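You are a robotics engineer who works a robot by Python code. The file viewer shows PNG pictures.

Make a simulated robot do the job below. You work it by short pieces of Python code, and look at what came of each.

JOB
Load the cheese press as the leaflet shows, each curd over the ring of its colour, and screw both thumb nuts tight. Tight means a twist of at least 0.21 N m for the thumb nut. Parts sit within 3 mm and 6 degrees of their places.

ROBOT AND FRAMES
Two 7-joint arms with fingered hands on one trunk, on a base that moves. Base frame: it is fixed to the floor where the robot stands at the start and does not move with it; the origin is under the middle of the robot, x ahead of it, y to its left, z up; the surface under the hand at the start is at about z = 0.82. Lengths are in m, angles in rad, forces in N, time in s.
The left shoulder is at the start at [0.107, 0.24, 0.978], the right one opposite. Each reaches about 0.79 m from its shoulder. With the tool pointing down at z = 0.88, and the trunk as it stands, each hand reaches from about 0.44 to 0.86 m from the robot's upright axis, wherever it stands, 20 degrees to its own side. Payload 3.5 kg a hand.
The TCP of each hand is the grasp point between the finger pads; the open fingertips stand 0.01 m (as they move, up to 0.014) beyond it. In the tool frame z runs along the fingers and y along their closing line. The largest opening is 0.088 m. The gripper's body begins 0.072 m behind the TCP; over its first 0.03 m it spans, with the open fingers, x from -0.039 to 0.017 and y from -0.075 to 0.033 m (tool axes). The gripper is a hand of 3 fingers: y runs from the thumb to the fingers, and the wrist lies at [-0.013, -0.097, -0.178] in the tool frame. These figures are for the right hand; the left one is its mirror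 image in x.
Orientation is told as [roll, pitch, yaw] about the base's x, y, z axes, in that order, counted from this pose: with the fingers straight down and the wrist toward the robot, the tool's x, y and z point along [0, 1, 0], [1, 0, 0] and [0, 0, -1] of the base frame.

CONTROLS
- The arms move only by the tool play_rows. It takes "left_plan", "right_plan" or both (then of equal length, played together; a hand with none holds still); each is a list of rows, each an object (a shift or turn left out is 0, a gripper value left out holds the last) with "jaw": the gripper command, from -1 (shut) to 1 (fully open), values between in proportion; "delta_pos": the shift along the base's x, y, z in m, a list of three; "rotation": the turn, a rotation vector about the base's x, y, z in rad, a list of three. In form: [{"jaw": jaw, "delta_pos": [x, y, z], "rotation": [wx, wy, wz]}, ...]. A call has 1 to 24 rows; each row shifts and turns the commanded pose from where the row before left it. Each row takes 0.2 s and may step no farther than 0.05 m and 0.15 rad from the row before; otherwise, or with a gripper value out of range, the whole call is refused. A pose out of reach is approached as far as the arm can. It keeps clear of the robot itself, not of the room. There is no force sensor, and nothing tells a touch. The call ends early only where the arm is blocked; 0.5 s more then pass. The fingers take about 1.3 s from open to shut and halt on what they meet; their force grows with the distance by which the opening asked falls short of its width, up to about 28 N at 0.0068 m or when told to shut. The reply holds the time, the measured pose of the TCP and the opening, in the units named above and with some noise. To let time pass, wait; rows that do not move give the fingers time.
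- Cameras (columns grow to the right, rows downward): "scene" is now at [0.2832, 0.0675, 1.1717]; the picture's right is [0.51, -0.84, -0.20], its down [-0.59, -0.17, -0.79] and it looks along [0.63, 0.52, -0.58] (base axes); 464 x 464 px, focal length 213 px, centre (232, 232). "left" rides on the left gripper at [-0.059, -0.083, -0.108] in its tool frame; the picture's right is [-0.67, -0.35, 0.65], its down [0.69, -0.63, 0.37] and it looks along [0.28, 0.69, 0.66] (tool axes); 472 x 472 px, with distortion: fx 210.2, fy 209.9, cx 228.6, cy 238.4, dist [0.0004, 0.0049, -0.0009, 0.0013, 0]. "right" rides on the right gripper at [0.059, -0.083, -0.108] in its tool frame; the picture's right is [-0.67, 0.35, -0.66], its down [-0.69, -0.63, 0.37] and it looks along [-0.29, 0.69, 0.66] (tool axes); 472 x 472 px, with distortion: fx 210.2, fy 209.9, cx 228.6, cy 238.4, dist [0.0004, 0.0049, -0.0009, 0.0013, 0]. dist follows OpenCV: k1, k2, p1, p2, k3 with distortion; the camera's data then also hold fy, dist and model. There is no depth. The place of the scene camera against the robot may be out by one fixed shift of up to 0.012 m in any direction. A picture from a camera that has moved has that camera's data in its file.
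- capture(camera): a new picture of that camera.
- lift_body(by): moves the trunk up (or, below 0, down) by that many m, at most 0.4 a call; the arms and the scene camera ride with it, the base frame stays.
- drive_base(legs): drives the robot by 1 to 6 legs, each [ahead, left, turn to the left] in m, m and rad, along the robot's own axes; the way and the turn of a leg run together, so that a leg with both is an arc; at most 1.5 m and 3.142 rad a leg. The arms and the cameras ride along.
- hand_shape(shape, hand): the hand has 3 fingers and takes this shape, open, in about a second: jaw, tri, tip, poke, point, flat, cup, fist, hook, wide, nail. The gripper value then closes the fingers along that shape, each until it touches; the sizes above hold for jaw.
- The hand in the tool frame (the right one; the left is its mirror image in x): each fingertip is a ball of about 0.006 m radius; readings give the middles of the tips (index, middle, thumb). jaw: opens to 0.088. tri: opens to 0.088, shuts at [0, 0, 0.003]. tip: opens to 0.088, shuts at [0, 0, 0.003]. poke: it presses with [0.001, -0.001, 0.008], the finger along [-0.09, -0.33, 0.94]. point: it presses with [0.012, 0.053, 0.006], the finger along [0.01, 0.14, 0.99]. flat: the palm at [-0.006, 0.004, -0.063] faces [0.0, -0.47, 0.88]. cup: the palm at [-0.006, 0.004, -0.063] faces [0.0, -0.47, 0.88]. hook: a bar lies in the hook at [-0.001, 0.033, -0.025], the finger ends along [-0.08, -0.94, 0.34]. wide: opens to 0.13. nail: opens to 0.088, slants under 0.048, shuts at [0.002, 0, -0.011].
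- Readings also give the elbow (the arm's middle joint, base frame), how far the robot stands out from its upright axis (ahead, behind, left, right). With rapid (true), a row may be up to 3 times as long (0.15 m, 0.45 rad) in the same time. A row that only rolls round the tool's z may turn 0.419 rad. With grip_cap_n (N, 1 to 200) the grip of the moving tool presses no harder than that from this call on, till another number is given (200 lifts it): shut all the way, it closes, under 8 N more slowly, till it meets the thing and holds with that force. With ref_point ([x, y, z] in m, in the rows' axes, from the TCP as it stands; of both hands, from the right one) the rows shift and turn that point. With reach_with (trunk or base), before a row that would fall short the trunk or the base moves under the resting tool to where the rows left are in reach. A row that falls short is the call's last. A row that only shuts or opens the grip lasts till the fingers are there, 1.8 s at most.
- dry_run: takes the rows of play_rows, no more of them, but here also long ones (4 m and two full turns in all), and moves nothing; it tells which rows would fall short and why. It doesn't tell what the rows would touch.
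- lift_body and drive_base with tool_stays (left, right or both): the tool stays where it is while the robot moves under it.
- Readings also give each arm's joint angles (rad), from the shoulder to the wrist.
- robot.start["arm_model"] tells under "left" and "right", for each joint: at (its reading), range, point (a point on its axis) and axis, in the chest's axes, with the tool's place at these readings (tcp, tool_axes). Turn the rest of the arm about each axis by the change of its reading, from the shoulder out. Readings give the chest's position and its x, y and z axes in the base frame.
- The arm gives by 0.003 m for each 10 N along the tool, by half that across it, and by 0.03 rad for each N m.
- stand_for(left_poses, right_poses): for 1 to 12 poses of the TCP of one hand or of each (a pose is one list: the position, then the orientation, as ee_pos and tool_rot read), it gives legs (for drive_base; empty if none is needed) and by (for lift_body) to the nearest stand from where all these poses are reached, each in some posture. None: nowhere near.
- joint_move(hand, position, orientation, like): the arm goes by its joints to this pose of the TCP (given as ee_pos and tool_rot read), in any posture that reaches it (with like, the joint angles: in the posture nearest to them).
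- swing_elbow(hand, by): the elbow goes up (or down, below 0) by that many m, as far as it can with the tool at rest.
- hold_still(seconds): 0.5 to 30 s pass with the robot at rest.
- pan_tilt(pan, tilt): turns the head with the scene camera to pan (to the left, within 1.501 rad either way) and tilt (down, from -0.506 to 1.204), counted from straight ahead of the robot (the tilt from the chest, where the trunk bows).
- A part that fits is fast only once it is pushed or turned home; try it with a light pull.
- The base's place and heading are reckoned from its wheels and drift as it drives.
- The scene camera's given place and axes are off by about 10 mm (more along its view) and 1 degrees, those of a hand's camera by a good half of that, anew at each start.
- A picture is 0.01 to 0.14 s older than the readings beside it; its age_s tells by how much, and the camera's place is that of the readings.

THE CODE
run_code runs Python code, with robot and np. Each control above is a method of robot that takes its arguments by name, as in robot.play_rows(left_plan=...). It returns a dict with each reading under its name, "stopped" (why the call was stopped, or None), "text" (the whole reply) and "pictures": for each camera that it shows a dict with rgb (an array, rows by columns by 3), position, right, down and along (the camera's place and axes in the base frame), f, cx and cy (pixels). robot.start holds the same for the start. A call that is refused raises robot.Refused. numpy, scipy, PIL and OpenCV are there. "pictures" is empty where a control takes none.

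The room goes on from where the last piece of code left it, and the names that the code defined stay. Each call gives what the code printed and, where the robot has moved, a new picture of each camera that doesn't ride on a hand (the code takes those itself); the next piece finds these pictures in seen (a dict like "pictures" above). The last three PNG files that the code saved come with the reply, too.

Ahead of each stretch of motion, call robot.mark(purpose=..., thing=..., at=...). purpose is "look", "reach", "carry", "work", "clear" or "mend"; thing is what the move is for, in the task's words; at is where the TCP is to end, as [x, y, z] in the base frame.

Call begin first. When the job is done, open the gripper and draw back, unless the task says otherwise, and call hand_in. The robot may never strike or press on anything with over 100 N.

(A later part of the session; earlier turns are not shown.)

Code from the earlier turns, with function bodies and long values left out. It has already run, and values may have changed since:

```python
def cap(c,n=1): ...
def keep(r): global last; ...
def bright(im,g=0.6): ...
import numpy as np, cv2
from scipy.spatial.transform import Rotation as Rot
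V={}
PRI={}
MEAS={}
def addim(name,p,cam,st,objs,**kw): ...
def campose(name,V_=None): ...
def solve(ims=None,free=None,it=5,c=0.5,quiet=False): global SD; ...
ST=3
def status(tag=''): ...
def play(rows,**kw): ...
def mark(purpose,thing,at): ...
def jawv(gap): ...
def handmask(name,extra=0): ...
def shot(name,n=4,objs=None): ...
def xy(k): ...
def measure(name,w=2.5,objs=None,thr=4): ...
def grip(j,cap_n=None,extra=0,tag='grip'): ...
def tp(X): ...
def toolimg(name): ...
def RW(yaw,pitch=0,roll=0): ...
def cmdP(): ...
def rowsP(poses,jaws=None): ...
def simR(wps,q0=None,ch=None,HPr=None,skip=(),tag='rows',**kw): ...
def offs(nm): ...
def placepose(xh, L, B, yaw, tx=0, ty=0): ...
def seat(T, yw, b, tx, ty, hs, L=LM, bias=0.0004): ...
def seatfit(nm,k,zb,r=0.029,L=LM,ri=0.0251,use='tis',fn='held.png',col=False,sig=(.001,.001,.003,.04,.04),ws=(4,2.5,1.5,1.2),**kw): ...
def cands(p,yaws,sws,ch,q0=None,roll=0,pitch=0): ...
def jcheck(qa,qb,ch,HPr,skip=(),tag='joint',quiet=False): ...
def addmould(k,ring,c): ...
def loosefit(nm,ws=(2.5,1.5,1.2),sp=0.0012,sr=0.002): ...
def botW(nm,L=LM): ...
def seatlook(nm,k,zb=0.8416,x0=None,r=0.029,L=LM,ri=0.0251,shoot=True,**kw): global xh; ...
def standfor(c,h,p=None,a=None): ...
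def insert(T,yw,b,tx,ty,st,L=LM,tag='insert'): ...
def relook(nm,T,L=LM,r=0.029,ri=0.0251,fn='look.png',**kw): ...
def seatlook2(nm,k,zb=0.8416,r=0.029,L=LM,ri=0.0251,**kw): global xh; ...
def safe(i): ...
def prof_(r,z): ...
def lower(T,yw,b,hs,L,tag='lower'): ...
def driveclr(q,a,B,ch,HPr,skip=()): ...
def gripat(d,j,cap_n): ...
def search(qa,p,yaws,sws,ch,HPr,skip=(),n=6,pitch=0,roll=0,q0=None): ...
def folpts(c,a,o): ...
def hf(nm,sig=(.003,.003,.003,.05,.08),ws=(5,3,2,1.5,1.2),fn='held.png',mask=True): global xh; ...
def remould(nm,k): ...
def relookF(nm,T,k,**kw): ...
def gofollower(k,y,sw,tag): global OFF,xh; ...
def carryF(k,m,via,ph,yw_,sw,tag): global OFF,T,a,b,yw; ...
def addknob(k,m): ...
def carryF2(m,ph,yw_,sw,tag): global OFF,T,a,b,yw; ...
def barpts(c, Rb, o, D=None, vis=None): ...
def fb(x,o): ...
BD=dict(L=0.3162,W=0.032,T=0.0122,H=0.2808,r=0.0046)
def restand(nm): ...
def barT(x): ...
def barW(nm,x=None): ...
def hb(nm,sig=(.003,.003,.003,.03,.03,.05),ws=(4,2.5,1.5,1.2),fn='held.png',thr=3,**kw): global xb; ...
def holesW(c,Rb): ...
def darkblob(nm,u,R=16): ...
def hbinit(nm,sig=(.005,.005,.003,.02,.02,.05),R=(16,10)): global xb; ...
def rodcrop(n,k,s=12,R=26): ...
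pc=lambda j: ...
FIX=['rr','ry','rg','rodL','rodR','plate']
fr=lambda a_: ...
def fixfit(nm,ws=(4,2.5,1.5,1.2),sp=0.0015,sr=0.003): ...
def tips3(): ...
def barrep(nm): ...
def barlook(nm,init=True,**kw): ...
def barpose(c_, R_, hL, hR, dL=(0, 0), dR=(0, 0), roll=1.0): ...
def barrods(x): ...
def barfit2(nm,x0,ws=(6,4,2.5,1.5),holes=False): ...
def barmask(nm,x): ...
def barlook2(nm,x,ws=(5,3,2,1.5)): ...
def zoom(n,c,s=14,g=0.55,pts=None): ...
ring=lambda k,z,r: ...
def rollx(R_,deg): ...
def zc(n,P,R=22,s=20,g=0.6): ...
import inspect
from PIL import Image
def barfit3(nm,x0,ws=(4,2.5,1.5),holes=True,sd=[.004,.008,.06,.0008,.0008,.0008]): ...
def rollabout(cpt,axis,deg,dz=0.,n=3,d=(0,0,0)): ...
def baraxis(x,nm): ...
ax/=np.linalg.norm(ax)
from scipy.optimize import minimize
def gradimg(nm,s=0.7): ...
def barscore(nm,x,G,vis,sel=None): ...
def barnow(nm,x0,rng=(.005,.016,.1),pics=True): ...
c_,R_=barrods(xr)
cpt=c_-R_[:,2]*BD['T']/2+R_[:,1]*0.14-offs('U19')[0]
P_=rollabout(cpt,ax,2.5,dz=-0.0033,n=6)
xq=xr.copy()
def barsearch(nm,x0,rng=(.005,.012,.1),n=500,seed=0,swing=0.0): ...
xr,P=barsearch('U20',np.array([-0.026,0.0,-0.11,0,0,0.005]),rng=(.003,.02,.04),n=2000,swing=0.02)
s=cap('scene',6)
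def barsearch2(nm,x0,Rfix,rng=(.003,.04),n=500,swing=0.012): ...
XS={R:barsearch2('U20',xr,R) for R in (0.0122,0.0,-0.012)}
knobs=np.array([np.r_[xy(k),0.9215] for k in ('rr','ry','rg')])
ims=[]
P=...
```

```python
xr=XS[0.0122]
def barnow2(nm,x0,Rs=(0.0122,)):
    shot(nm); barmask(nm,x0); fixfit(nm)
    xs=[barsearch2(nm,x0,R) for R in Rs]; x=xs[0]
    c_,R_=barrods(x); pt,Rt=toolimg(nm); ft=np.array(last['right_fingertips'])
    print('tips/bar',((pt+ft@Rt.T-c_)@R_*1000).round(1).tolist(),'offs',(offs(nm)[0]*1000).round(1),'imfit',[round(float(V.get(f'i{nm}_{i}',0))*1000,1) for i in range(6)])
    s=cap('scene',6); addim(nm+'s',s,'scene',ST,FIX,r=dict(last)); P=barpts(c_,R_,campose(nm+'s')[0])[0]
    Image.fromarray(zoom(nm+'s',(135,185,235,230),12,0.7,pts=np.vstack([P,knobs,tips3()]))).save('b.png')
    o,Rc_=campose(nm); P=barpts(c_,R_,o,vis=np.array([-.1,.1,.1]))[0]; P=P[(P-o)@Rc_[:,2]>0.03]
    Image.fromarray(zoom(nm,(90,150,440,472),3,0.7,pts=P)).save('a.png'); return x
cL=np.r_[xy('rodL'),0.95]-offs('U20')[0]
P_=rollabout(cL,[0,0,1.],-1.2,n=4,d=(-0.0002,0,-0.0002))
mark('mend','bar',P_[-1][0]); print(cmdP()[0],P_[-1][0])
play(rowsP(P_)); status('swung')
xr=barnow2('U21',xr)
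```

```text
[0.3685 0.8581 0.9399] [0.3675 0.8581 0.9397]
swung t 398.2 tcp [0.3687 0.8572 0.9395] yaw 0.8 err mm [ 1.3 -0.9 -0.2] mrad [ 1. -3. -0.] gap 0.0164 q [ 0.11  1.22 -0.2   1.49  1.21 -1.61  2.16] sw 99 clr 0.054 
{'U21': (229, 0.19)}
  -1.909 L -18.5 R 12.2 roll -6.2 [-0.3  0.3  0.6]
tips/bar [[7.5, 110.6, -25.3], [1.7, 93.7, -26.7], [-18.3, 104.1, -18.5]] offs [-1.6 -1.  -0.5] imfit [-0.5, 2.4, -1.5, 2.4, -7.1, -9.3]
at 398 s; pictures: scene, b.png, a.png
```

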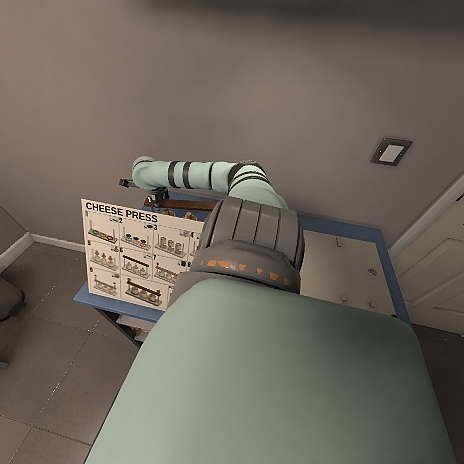

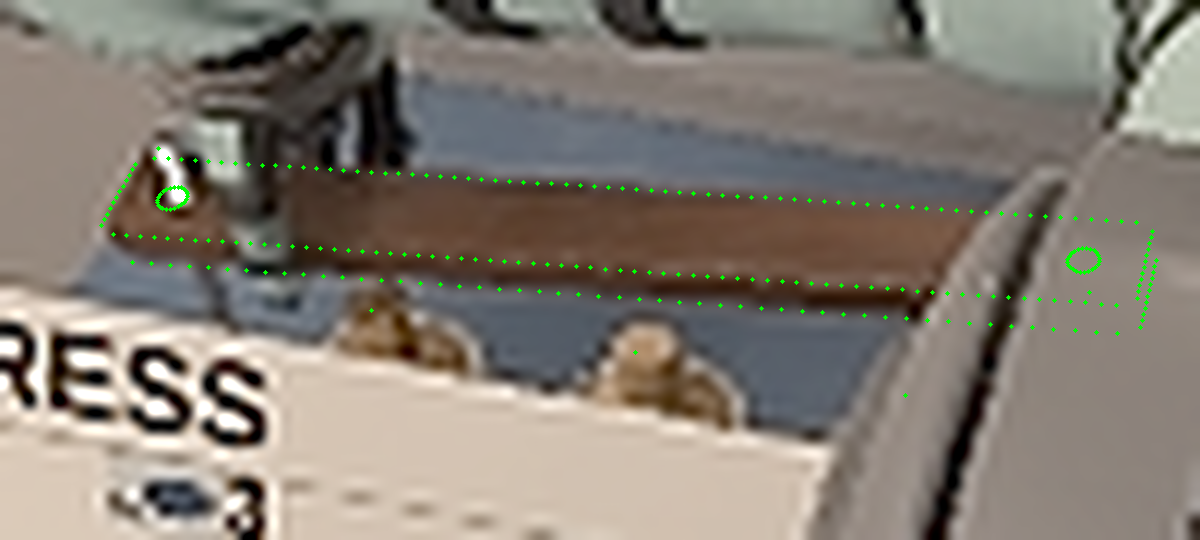

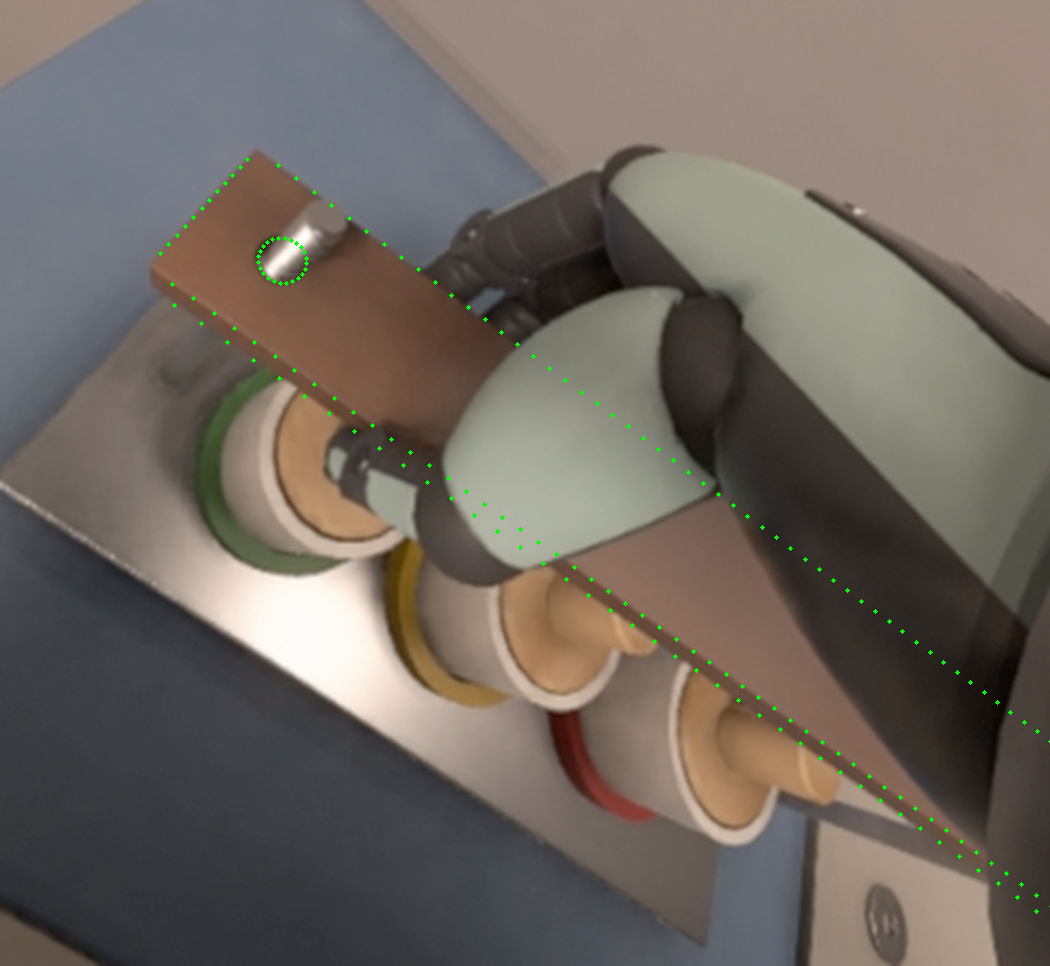

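```python
cL=np.r_[xy('rodL'),0.95]-offs('U21')[0]
P_=rollabout(cL,[0,0,1.],-0.3,n=2,d=(-0.0001,-0.0003,-0.0002))
mark('mend','bar',P_[-1][0]+[0,0,-0.0014]); play(rowsP(P_))
P_=rollabout(cL,ax,2.0,n=4); play(rowsP(P_)); status('tipped')
xr=barnow2('U22',xr,Rs=(0.0122,0.004,-0.004))
```

```text
tipped t 400.3 tcp [0.3663 0.8583 0.937 ] yaw 0.9 err mm [-0.8  0.  -1.2] mrad [ 4. -2. -2.] gap 0.0172 q [ 0.08  1.22 -0.18  1.51  1.18 -1.56  2.16] sw 99 clr 0.054 
{'U22': (197, 0.32)}
  -1.955 L -20.1 R 12.2 roll -7.5 [  0.3   0.6 -11.7]
  -1.963 L -19.2 R 4.0 roll -6.4 [-0.3  0.  -8.5]
  -1.941 L -19.4 R -4.0 roll -6.1 [-0.1 -0.1 -5.7]
tips/bar [[4.0, 106.2, -25.5], [-1.0, 96.4, -24.8], [-19.8, 104.4, -18.2]] offs [-3.2  0.4 -1. ] imfit [0.0, 1.8, -1.6, 1.8, -7.0, -8.8]
at 400 s; pictures: scene, b.png, a.png
```

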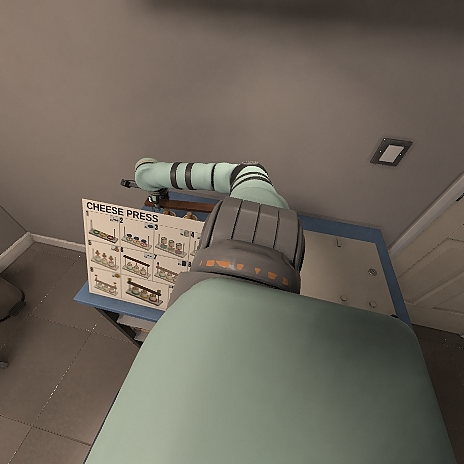

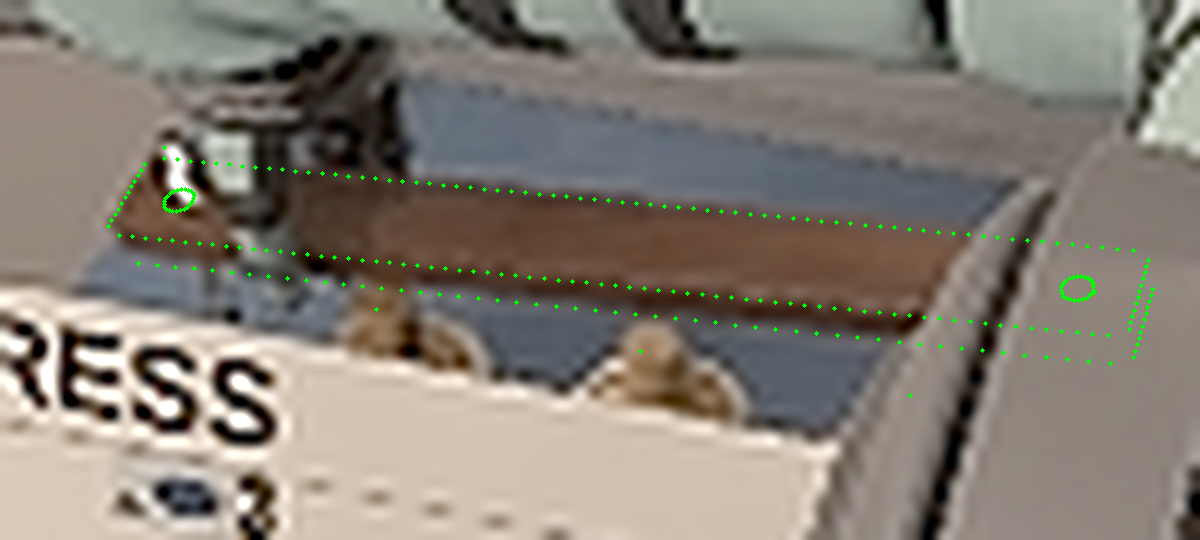

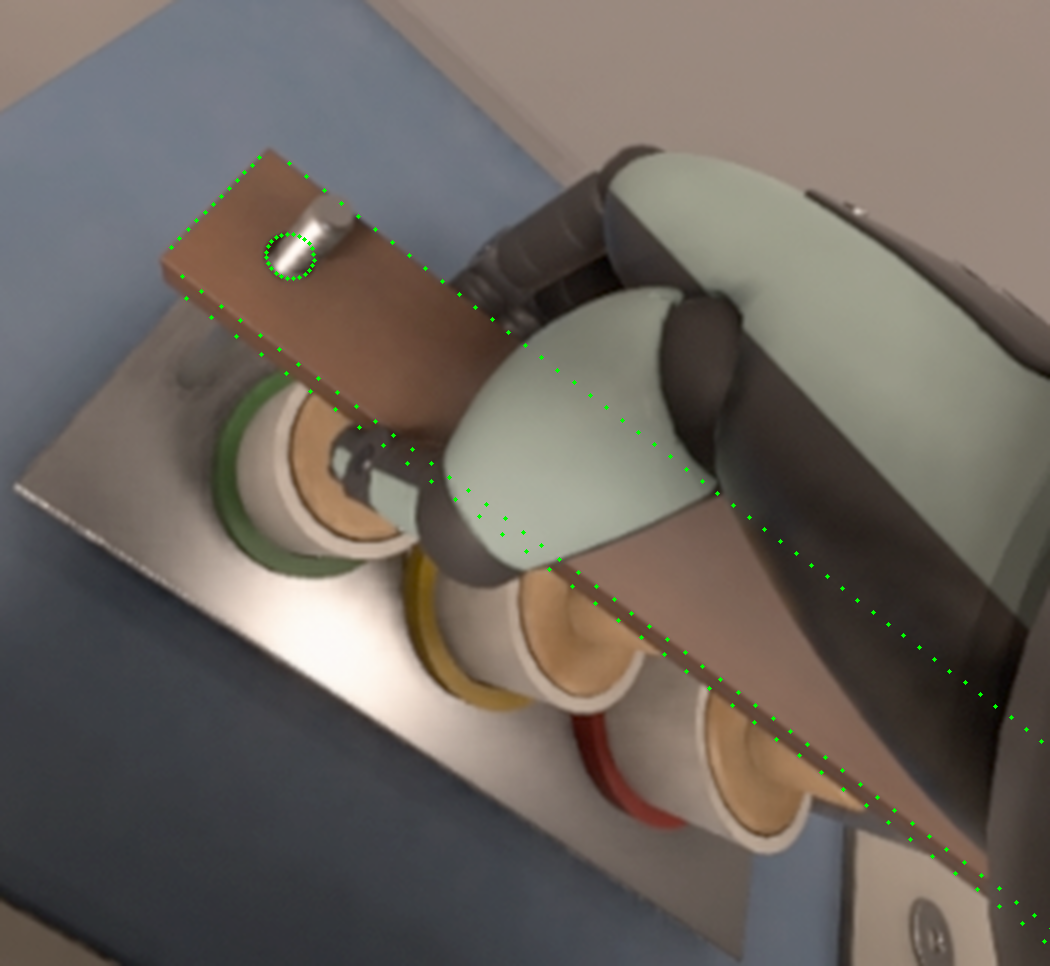

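```python
cL=np.r_[xy('rodL'),0.95]-offs('U22')[0]
P_=rollabout(cL,[0,0,1.],0.8,n=4,d=(0.0,0,-0.0012))
mark('mend','bar',P_[-1][0]); play(rowsP(P_)); status('swung')
xq=xr.copy(); xq[5]=-0.005
xr=barnow2('U23',xq,Rs=(0.0122,0.0))
```

```text
swung t 401.5 tcp [0.3684 0.8595 0.9359] yaw 1.5 err mm [ 0.7  1.3 -1.1] mrad [ 8. -2.  3.] gap 0.0171 q [ 0.08  1.22 -0.18  1.5   1.18 -1.55  2.14] sw 99 clr 0.052 
{'U23': (189, 0.26)}
  -1.839 L -20.0 R 12.2 roll -6.9 [ 0.4  0.2 -2.9]
  -1.863 L -19.5 R 0.0 roll -6.3 [ 0.2 -0.3  1.5]
tips/bar [[4.1, 106.7, -27.3], [-1.1, 97.0, -26.6], [-18.3, 104.5, -19.8]] offs [-2.3  0.5 -1.4] imfit [-1.0, 2.1, -1.9, 2.2, -8.0, -9.0]
at 401 s; pictures: scene, b.png, a.png
```

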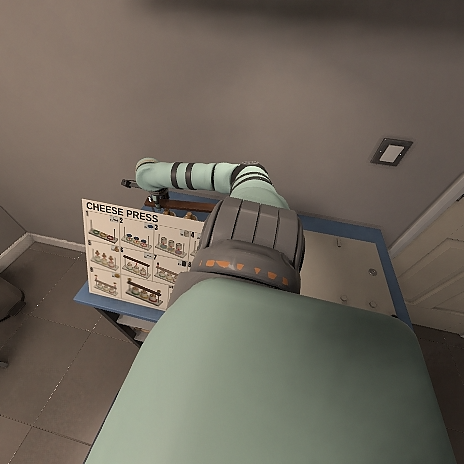

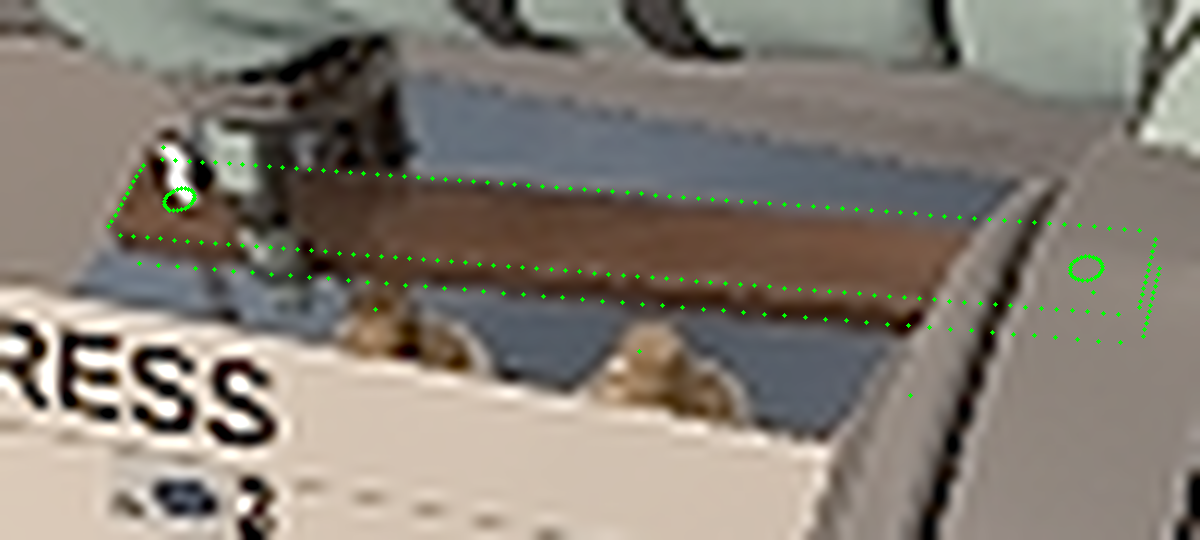

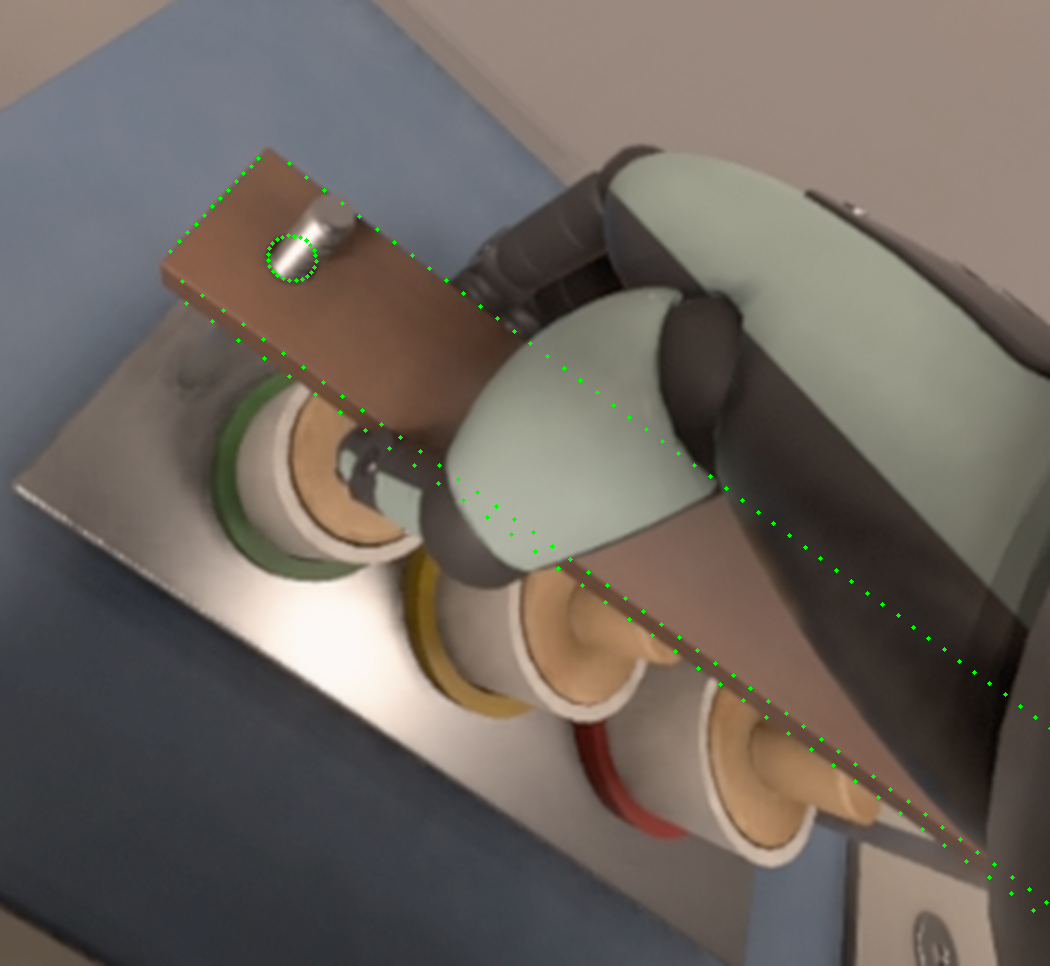

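```python
P_=rollabout(cL,ax,0.0,n=4,dz=-0.0025)
mark('mend','bar',P_[-1][0]); play(rowsP(P_)); status('down')
def barnow3(nm,x0,rng=(.005,.016,.04)):
    shot(nm); barmask(nm,x0); fixfit(nm); x,_=barsearch(nm,x0,rng,n=700)
    c_,R_=barrods(x); pt,Rt=toolimg(nm); ft=np.array(last['right_fingertips'])
    print('tips/bar',((pt+ft@Rt.T-c_)@R_*1000).round(1).tolist(),'offs',(offs(nm)[0]*1000).round(1),'imfit',[round(float(V.get(f'i{nm}_{i}',0))*1000,1) for i in range(6)])
    s=cap('scene',6); addim(nm+'s',s,'scene',ST,FIX,r=dict(last)); P=barpts(c_,R_,campose(nm+'s')[0])[0]
    Image.fromarray(zoom(nm+'s',(135,185,235,230),12,0.7,pts=np.vstack([P,knobs,tips3()]))).save('b.png')
    o,Rc_=campose(nm); P=barpts(c_,R_,o,vis=np.array([-.1,.1,.1]))[0]; P=P[(P-o)@Rc_[:,2]>0.03]
    Image.fromarray(zoom(nm,(90,150,440,472),3,0.7,pts=P)).save('a.png'); return x
xq=xr.copy(); xq[1]=-0.012; xq[5]=-0.0005
xr=barnow3('U24',xq,rng=(.004,.02,.04))
```

```text
down t 402.5 tcp [0.367  0.8588 0.9341] yaw 1.5 err mm [-0.6  0.6 -0.4] mrad [ 7. -1.  3.] gap 0.0171 q [ 0.08  1.21 -0.18  1.5   1.18 -1.55  2.15] sw 99 clr 0.052 
{'U24': (171, 0.32)}
  -1.833 L -19.1 R 5.3 roll -6.9 [ 0.4 -0.3 -1. ]
  -1.833 L -19.2 R 3.5 roll -6.2 [ 0.4 -0.3 -0.5]
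  -1.833 L -19.2 R 3.6 roll -6.2 [ 0.4 -0.3 -0.5]
tips/bar [[4.2, 106.7, -27.6], [-1.1, 97.1, -26.6], [-18.2, 103.0, -20.3]] offs [-2.   0.9  0.6] imfit [-0.9, 2.9, -3.0, -0.0, -6.6, -8.8]
at 403 s; pictures: scene, b.png, a.png
```

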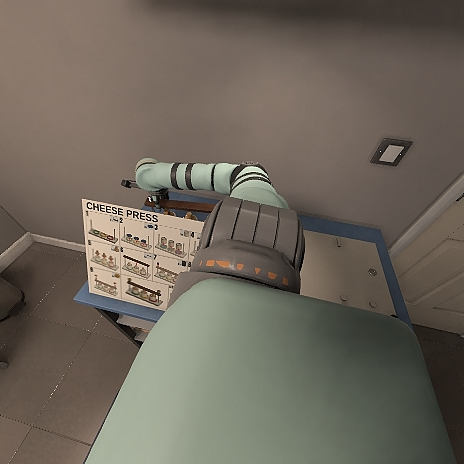

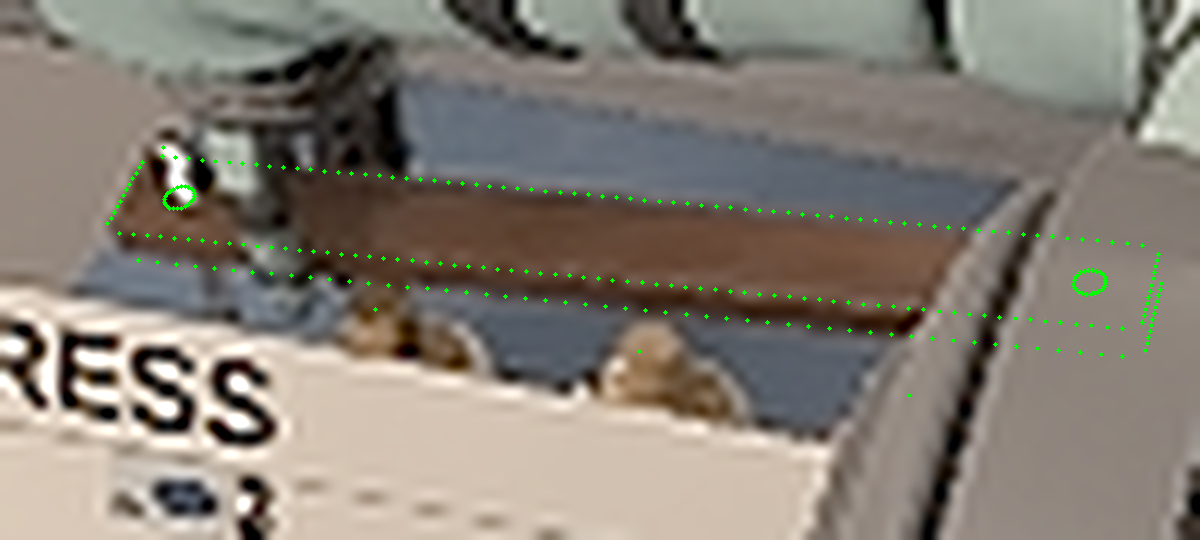

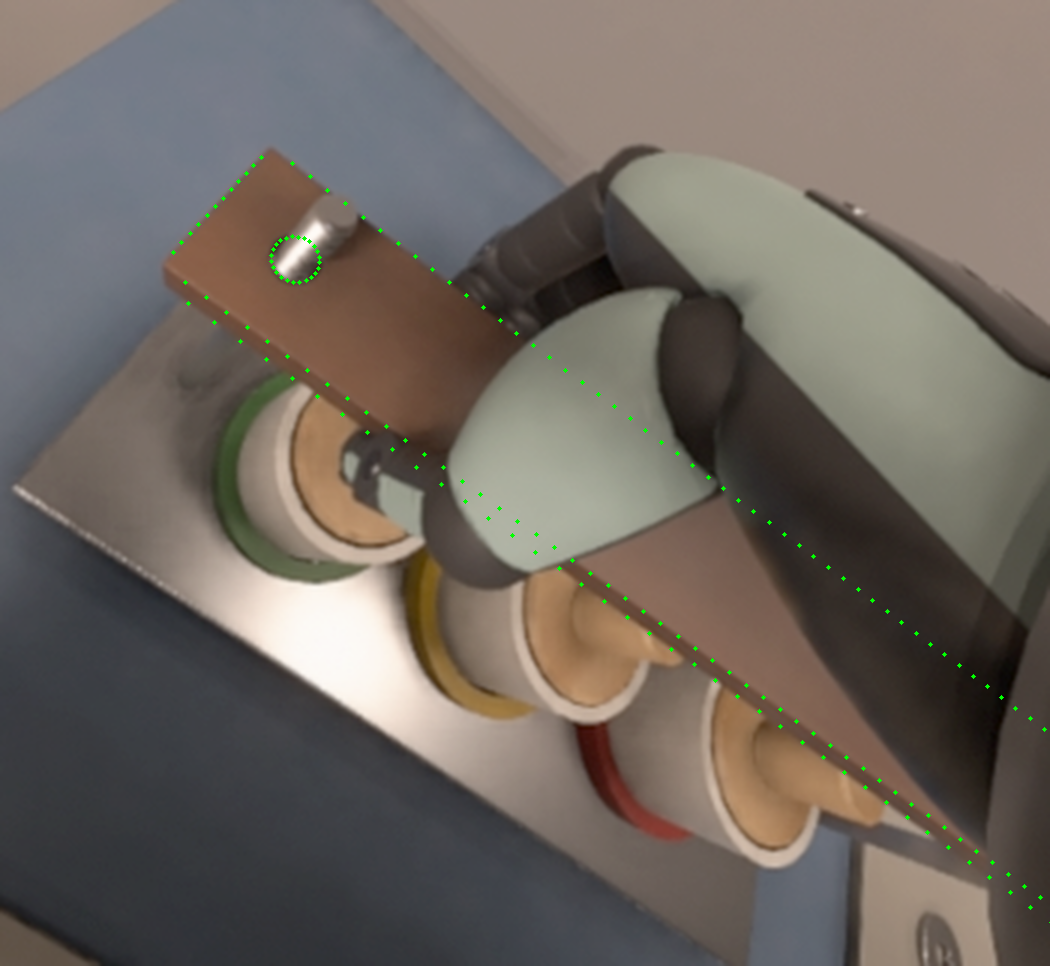

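```python
mark('mend','bar',cmdP()[0])
grip(jawv(0.052),25)
xq=xr.copy(); xq[0]=-0.036; xq[1]=-0.025; xq[2]=-0.03
xr=barnow3('U25',xq,rng=(.014,.026,.1))
```

```text
grip t 404.1 tcp [0.3678 0.8581 0.9355] yaw 1.4 err mm [ 0.1 -0.1  1. ] mrad [1. 0. 3.] gap 0.0507 q [ 0.08  1.21 -0.19  1.5   1.17 -1.55  2.15] sw 99 clr 0.053 
   tips [[0.0055, 0.0307, 0.0029], [-0.0097, 0.0323, 0.0025], [-0.0002, -0.0337, 0.002]]
{'U25': (118, 0.53)}
  -1.236 L -20.8 R -52.9 roll 1.0 [ 0.6  0.6 -0.8]
  -1.220 L -19.7 R -33.4 roll 2.0 [-0.  -0.6 -1. ]
  -1.218 L -19.2 R -34.1 roll 2.8 [-0.3 -0.6 -0.8]
tips/bar [[29.4, 105.7, -21.0], [30.7, 90.4, -21.4], [-34.3, 101.1, -11.1]] offs [ 2.1 -0.8  1.4] imfit [0.5, -1.8, 2.5, -6.7, -0.9, 4.7]
at 404 s; pictures: scene, b.png, a.png
```

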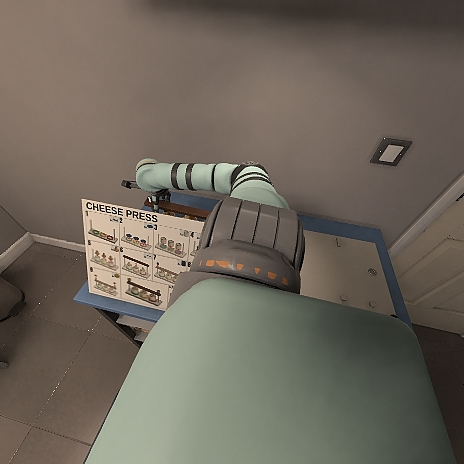

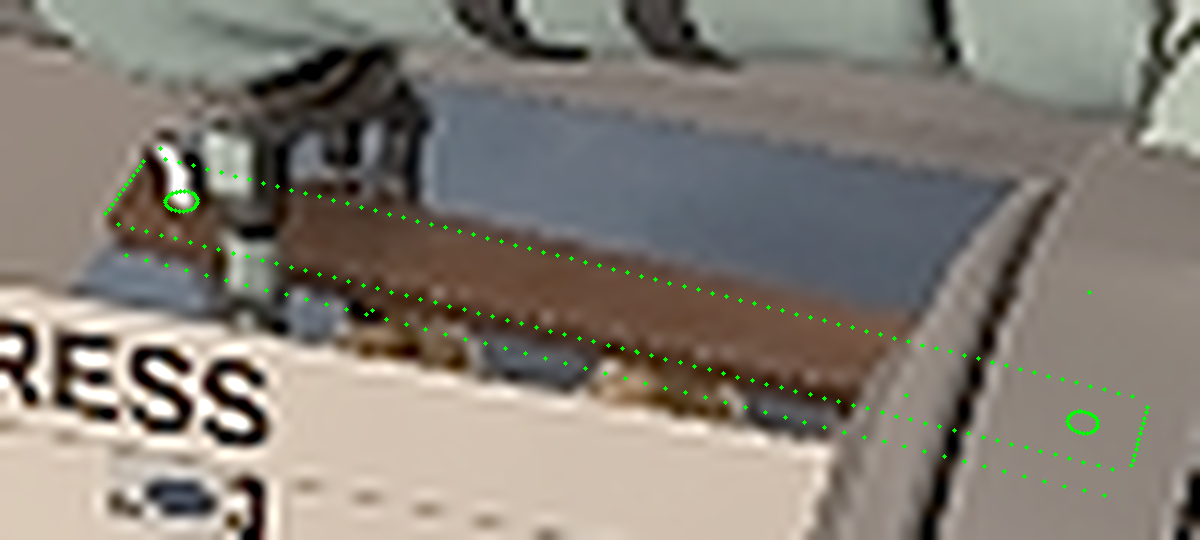

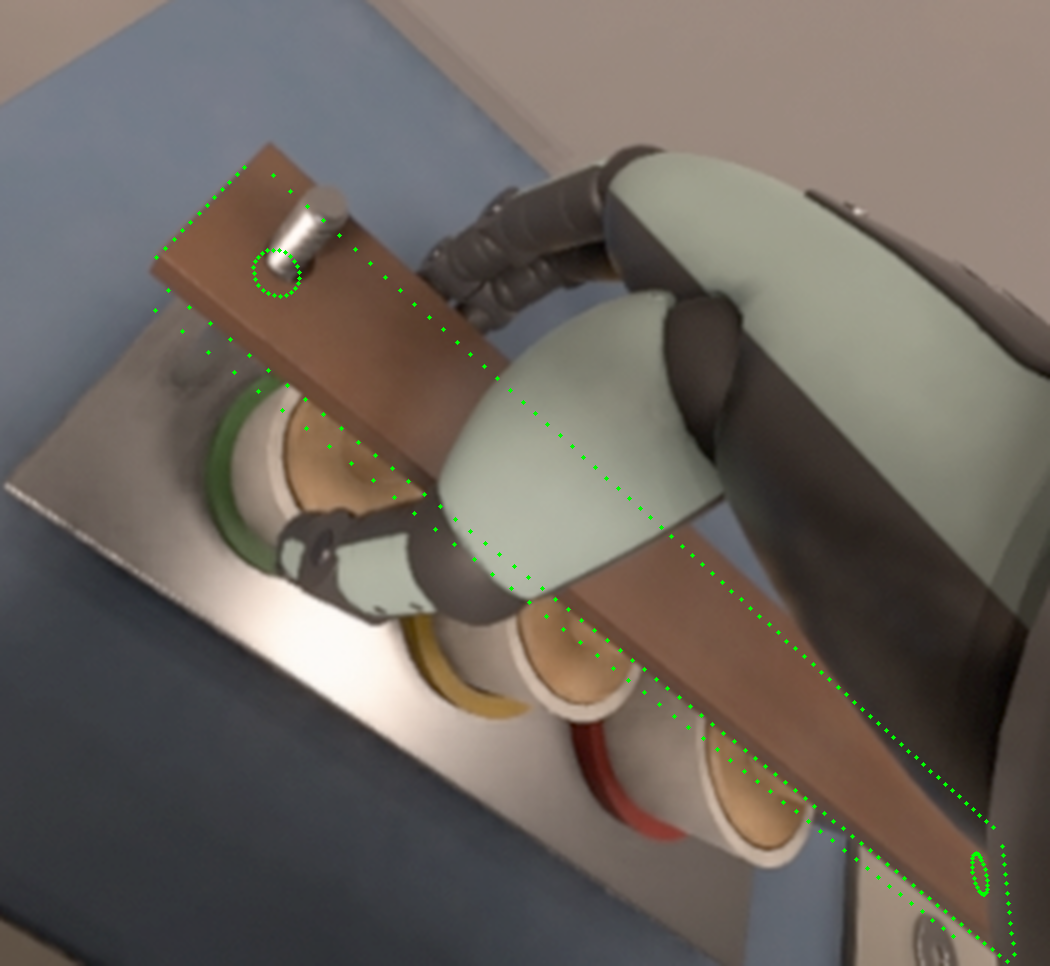

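```python
def fixfit2(nm,prev,ws=(3,2,1.5,1.2),sp=0.0015,sr=0.003):
    for i in range(6): V[f'i{nm}_{i}']=V[f'i{prev}_{i}']; PRI[f'i{nm}_{i}']=(V[f'i{prev}_{i}'],sp if i<3 else sr)
    for w in ws: MEAS[nm]=[]; measure(nm,w,objs=FIX); solve(ims=[nm],free=lambda a_:a_.startswith('i'+nm+'_'),it=3,c=max(0.4,w/4),quiet=w!=ws[-1])
xq=np.array([-0.026,-0.046,-0.03,0,0,0])
barmask('U25',xq); fixfit2('U25','U21')
print([round(float(V.get(f'iU25_{i}',0))*1000,1) for i in range(6)])
xr,P=barsearch('U25',xq,(.005,.01,.1),n=700)
c_,R_=barrods(xr); pt,Rt=toolimg('U25'); print('tips/bar',((pt+np.array(last['right_fingertips'])@Rt.T-c_)@R_*1000).round(1).tolist(),offs('U25'))
o,Rc_=campose('U25'); P=P[(P-o)@Rc_[:,2]>0.03]
Image.fromarray(zoom('U25',(90,150,440,472),3,0.7,pts=P)).save('a.png')
```

```text
{'U25': (137, 0.26)}
[-2.1, 3.6, 0.3, 4.1, -5.1, -12.4]
  -1.757 L -21.2 R -45.8 roll -3.8 [-0.7 -0.   0.5]
  -1.757 L -21.2 R -45.7 roll -3.9 [-0.7 -0.   0.5]
  -1.757 L -21.2 R -45.7 roll -3.9 [-0.7 -0.   0.5]
tips/bar [[23.9, 106.4, -24.9], [25.3, 91.2, -25.7], [-38.7, 100.9, -9.9]] (array([-0.0029, -0.0011,  0.0002]), array([-0.0033,  0.0026,  0.0133]))
at 404 s; pictures: a.png
```

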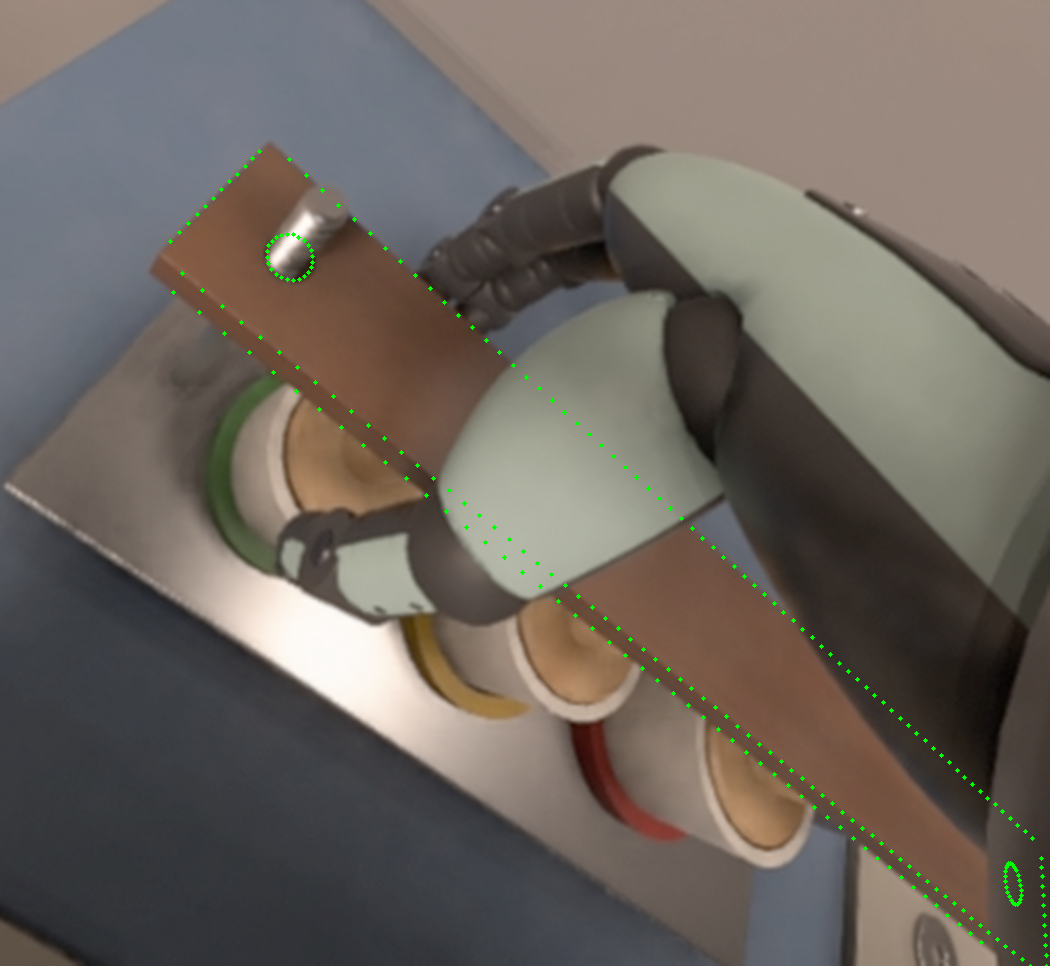

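```python
off=np.array([-0.0024,-0.0004,-0.0005])
c_,R_=barrods(xr); g=c_+R_[:,1]*0.110+[0.001,0,-0.0035]-off; print(g)
Rg=Rot.from_rotvec([np.radians(2.5),0,0]).as_matrix()@RW(0.8,-1.5,0); print(Rg.round(3), RW(1.5,3,0).round(3))
p0,R0_=cmdP()
from scipy.spatial.transform import Slerp
def lin(p1,R1,n,p0=None,R0=None):
    if p0 is None: p0,R0=cmdP()
    sl=Slerp([0,1],Rot.from_matrix([R0,R1])); return [(p0+(np.array(p1)-p0)*(i+1)/n,sl((i+1)/n).as_matrix()) for i in range(n)]
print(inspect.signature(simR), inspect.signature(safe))
print(robot.dry_run(right_plan=rowsP(lin(g,Rg,4)))['text'][:400]); print(cmdP())
```

```text
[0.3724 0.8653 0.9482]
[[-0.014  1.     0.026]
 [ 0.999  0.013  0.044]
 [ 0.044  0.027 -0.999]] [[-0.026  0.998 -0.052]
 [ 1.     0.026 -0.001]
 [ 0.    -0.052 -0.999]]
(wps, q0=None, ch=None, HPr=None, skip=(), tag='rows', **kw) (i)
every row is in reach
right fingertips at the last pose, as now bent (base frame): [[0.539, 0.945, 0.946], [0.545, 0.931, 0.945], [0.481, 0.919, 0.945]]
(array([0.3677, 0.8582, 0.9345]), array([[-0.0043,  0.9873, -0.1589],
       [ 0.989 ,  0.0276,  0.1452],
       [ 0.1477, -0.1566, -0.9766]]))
at 404 s; pictures: scene
```

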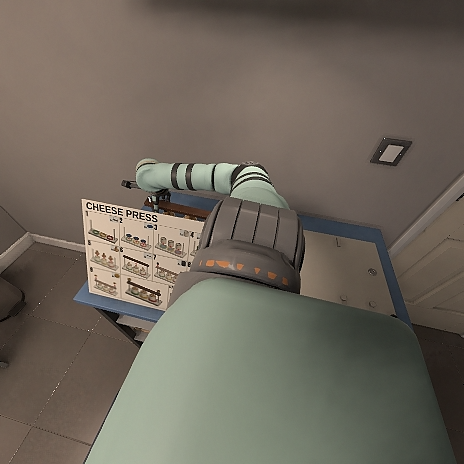

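```python
Rg=Rot.from_rotvec([np.radians(2.5),0,0]).as_matrix()@RW(0.8,0,0)
mark('mend','bar',g)
play(rowsP(lin(g,Rg,4))); status('at side')
def barnow3(nm,x0,prev,rng=(.005,.01,.1),scene=False):
    shot(nm); barmask(nm,x0); fixfit2(nm,prev); x,P=barsearch(nm,x0,rng,n=700)
    c_,R_=barrods(x); pt,Rt=toolimg(nm); ft=np.array(last['right_fingertips'])
    print('tips/bar',((pt+ft@Rt.T-c_)@R_*1000).round(1).tolist(),'offs',(offs(nm)[0]*1000).round(1),'imfit',[round(float(V.get(f'i{nm}_{i}',0))*1000,1) for i in range(6)])
    o,Rc_=campose(nm); P=P[(P-o)@Rc_[:,2]>0.03]
    Image.fromarray(zoom(nm,(90,150,440,472),3,0.7,pts=P)).save('a.png'); return x
xr=barnow3('U26',xr,'U21',rng=(.012,.006,.08))
```

```text
at side t 406.1 tcp [0.3727 0.8649 0.9479] yaw 0.8 err mm [ 0.3 -0.5 -0.3] mrad [-1. -3.  1.] gap 0.0508 q [ 0.19  1.2  -0.28  1.5   1.1  -1.76  2.26] sw 100 clr 0.041 
{'U26': (211, 0.21)}
  -1.886 L -21.1 R -43.8 roll -3.0 [-0.7  0.4 -0.1]
  -1.886 L -21.1 R -43.8 roll -3.0 [-0.7  0.4 -0.1]
  -1.886 L -21.1 R -43.8 roll -3.0 [-0.7  0.4 -0.1]
tips/bar [[31.0, 113.8, -9.0], [32.6, 98.6, -8.0], [-33.3, 108.3, -4.5]] offs [-2.6 -1.  -1. ] imfit [-2.6, 1.9, -3.1, 4.7, -4.9, -9.6]
at 406 s; pictures: scene, a.png
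```

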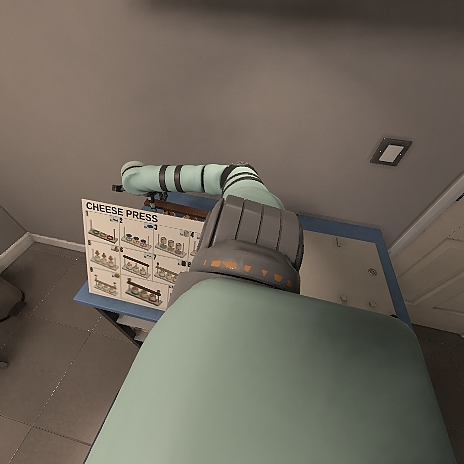

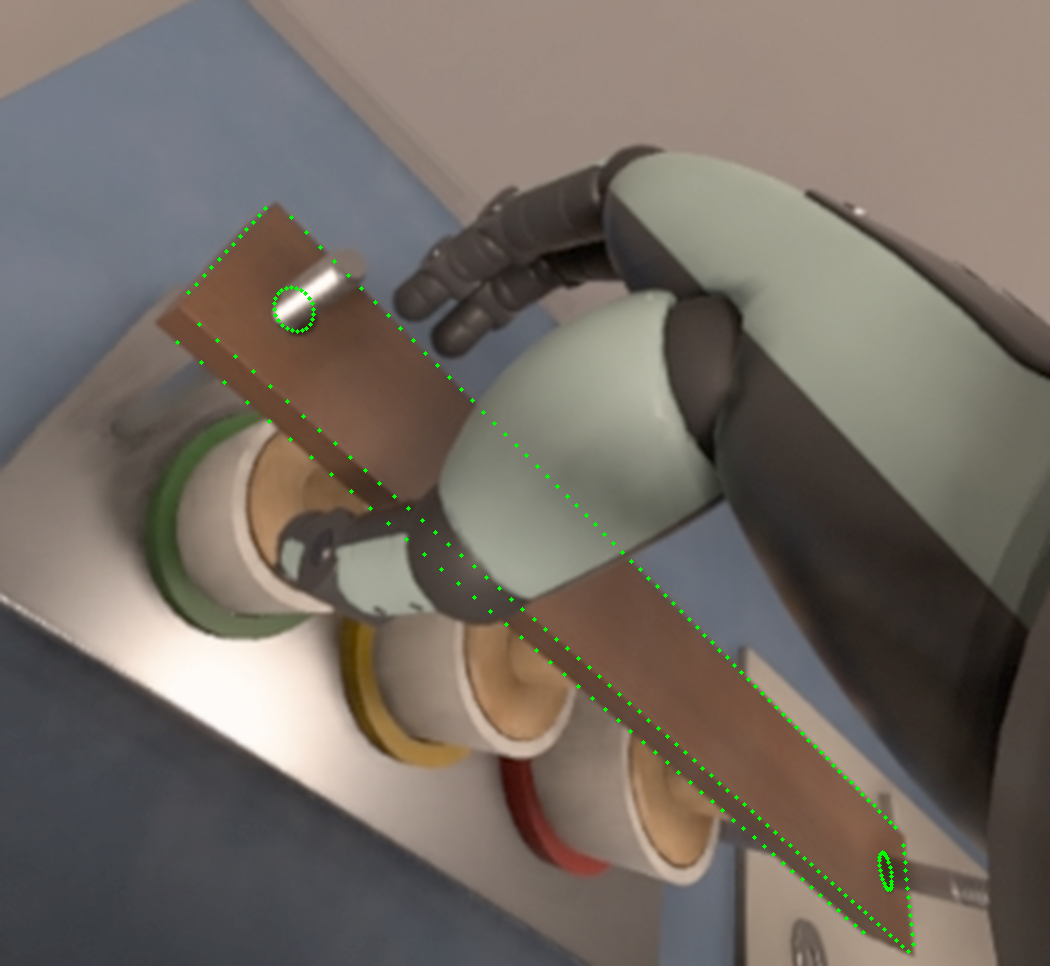

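```python
grip(-1,14)
cpt,axb=baraxis(xr,'U26')
P_=rollabout(cpt,axb,2.5,dz=-0.004,n=5)
mark('work','bar',P_[-1][0]); play(rowsP(P_)); status('pushed')
xq=xr.copy(); xq[0]-=0.002
xr=barnow3('U27',xq,'U26',rng=(.006,.005,.1))
```

```text
grip t 408.4 tcp [0.3728 0.8651 0.9476] yaw 0.7 err mm [ 0.4 -0.2 -0.6] mrad [-4.  1.  2.] gap 0.0279 q [ 0.19  1.19 -0.28  1.5   1.1  -1.76  2.26] sw 100 clr 0.040 
   tips [[0.0053, 0.0196, 0.003], [-0.0091, 0.019, 0.0032], [0.0004, -0.0211, 0.0024]]
pushed t 409.7 tcp [0.3725 0.8645 0.9445] yaw 0.9 err mm [ 0.  -0.8  0.3] mrad [-1. -3.  2.] gap 0.0279 q [ 0.2   1.19 -0.27  1.48  1.13 -1.74  2.21] sw 100 clr 0.047 
{'U27': (200, 0.2)}
  -1.860 L -25.5 R -43.9 roll 1.6 [-0.1  0.4 -0.8]
  -1.860 L -25.5 R -43.9 roll 1.7 [-0.1  0.4 -0.8]
  -1.860 L -25.4 R -43.9 roll 1.6 [-0.2  0.4 -0.8]
tips/bar [[19.7, 114.0, -6.9], [19.1, 99.6, -6.7], [-21.0, 109.1, -5.5]] offs [-2.4 -0.7 -0. ] imfit [-2.2, 2.8, -1.9, 6.2, -5.0, -13.5]
at 410 s; pictures: scene, a.png
```

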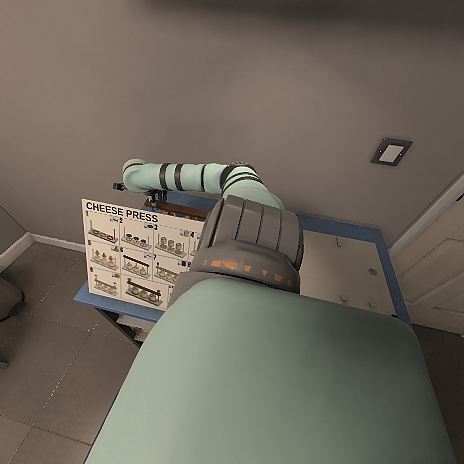

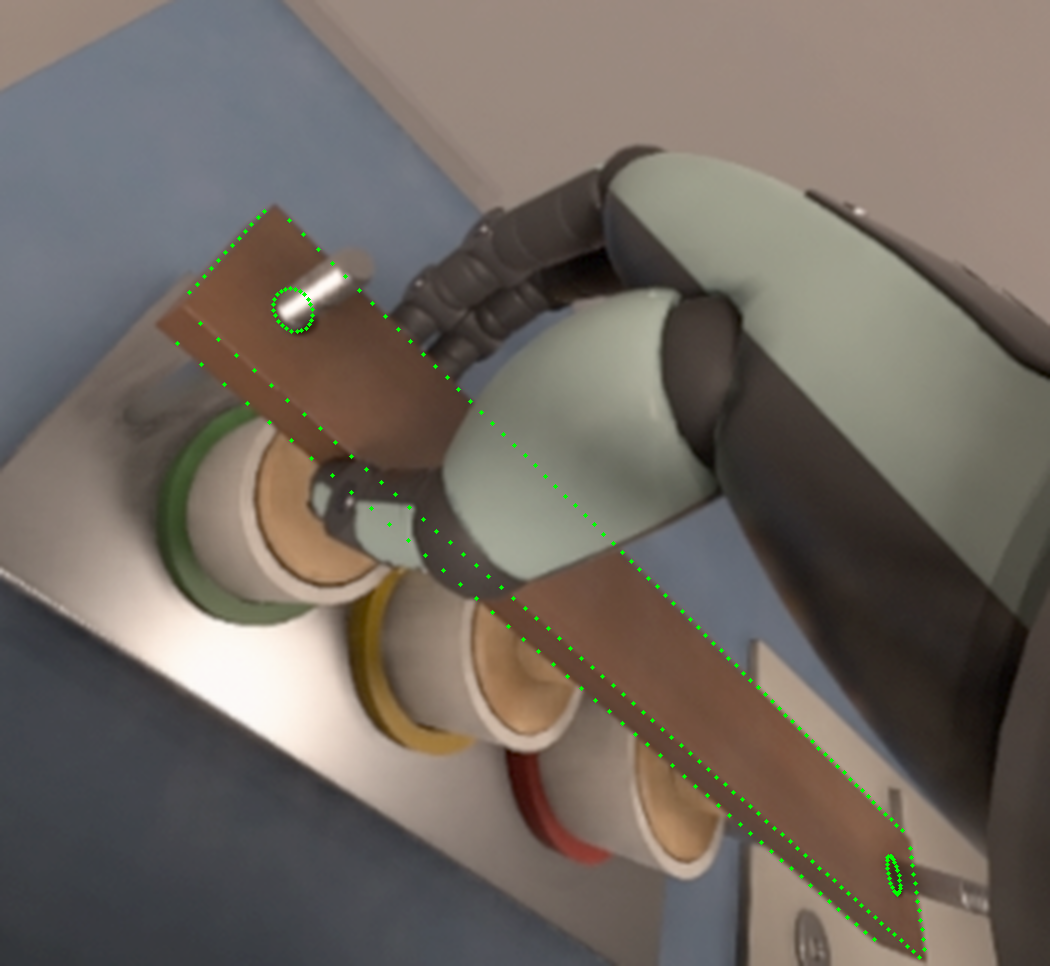

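```python
p0,R0_=cmdP(); R1=Rot.from_rotvec([np.radians(-3.0),np.radians(-1.5),0]).as_matrix()@R0_
p1=p0+[0,0.0003,-0.0145]
mark('carry','bar',p1); play(rowsP(lin(p1,R1,8))); status('down')
xq=np.array([-0.047,-0.048,0,0,0,0.])
xr=barnow3('U28',xq,'U27',rng=(.005,.005,.07))
```

```text
down t 411.5 tcp [0.3714 0.8636 0.9309] yaw 0.8 err mm [-1.1 -2.   1.2] mrad [ 5. -4.  3.] gap 0.0278 q [ 0.23  1.16 -0.31  1.43  1.1  -1.77  2.21] sw 101 clr 0.037 
{'U28': (204, 0.18)}
  -1.881 L -41.5 R -40.4 roll 1.2 [-0.7 -0.4 -1.1]
  -1.881 L -41.5 R -40.3 roll 1.2 [-0.7 -0.4 -1.1]
  -1.881 L -41.5 R -40.3 roll 1.2 [-0.7 -0.4 -1.1]
tips/bar [[18.6, 113.4, -7.8], [19.0, 99.6, -6.8], [-20.0, 108.4, -5.5]] offs [-3.2 -1.5  0.4] imfit [-1.3, 2.3, -2.4, 4.8, -5.0, -11.8]
at 412 s; pictures: scene, a.png
```

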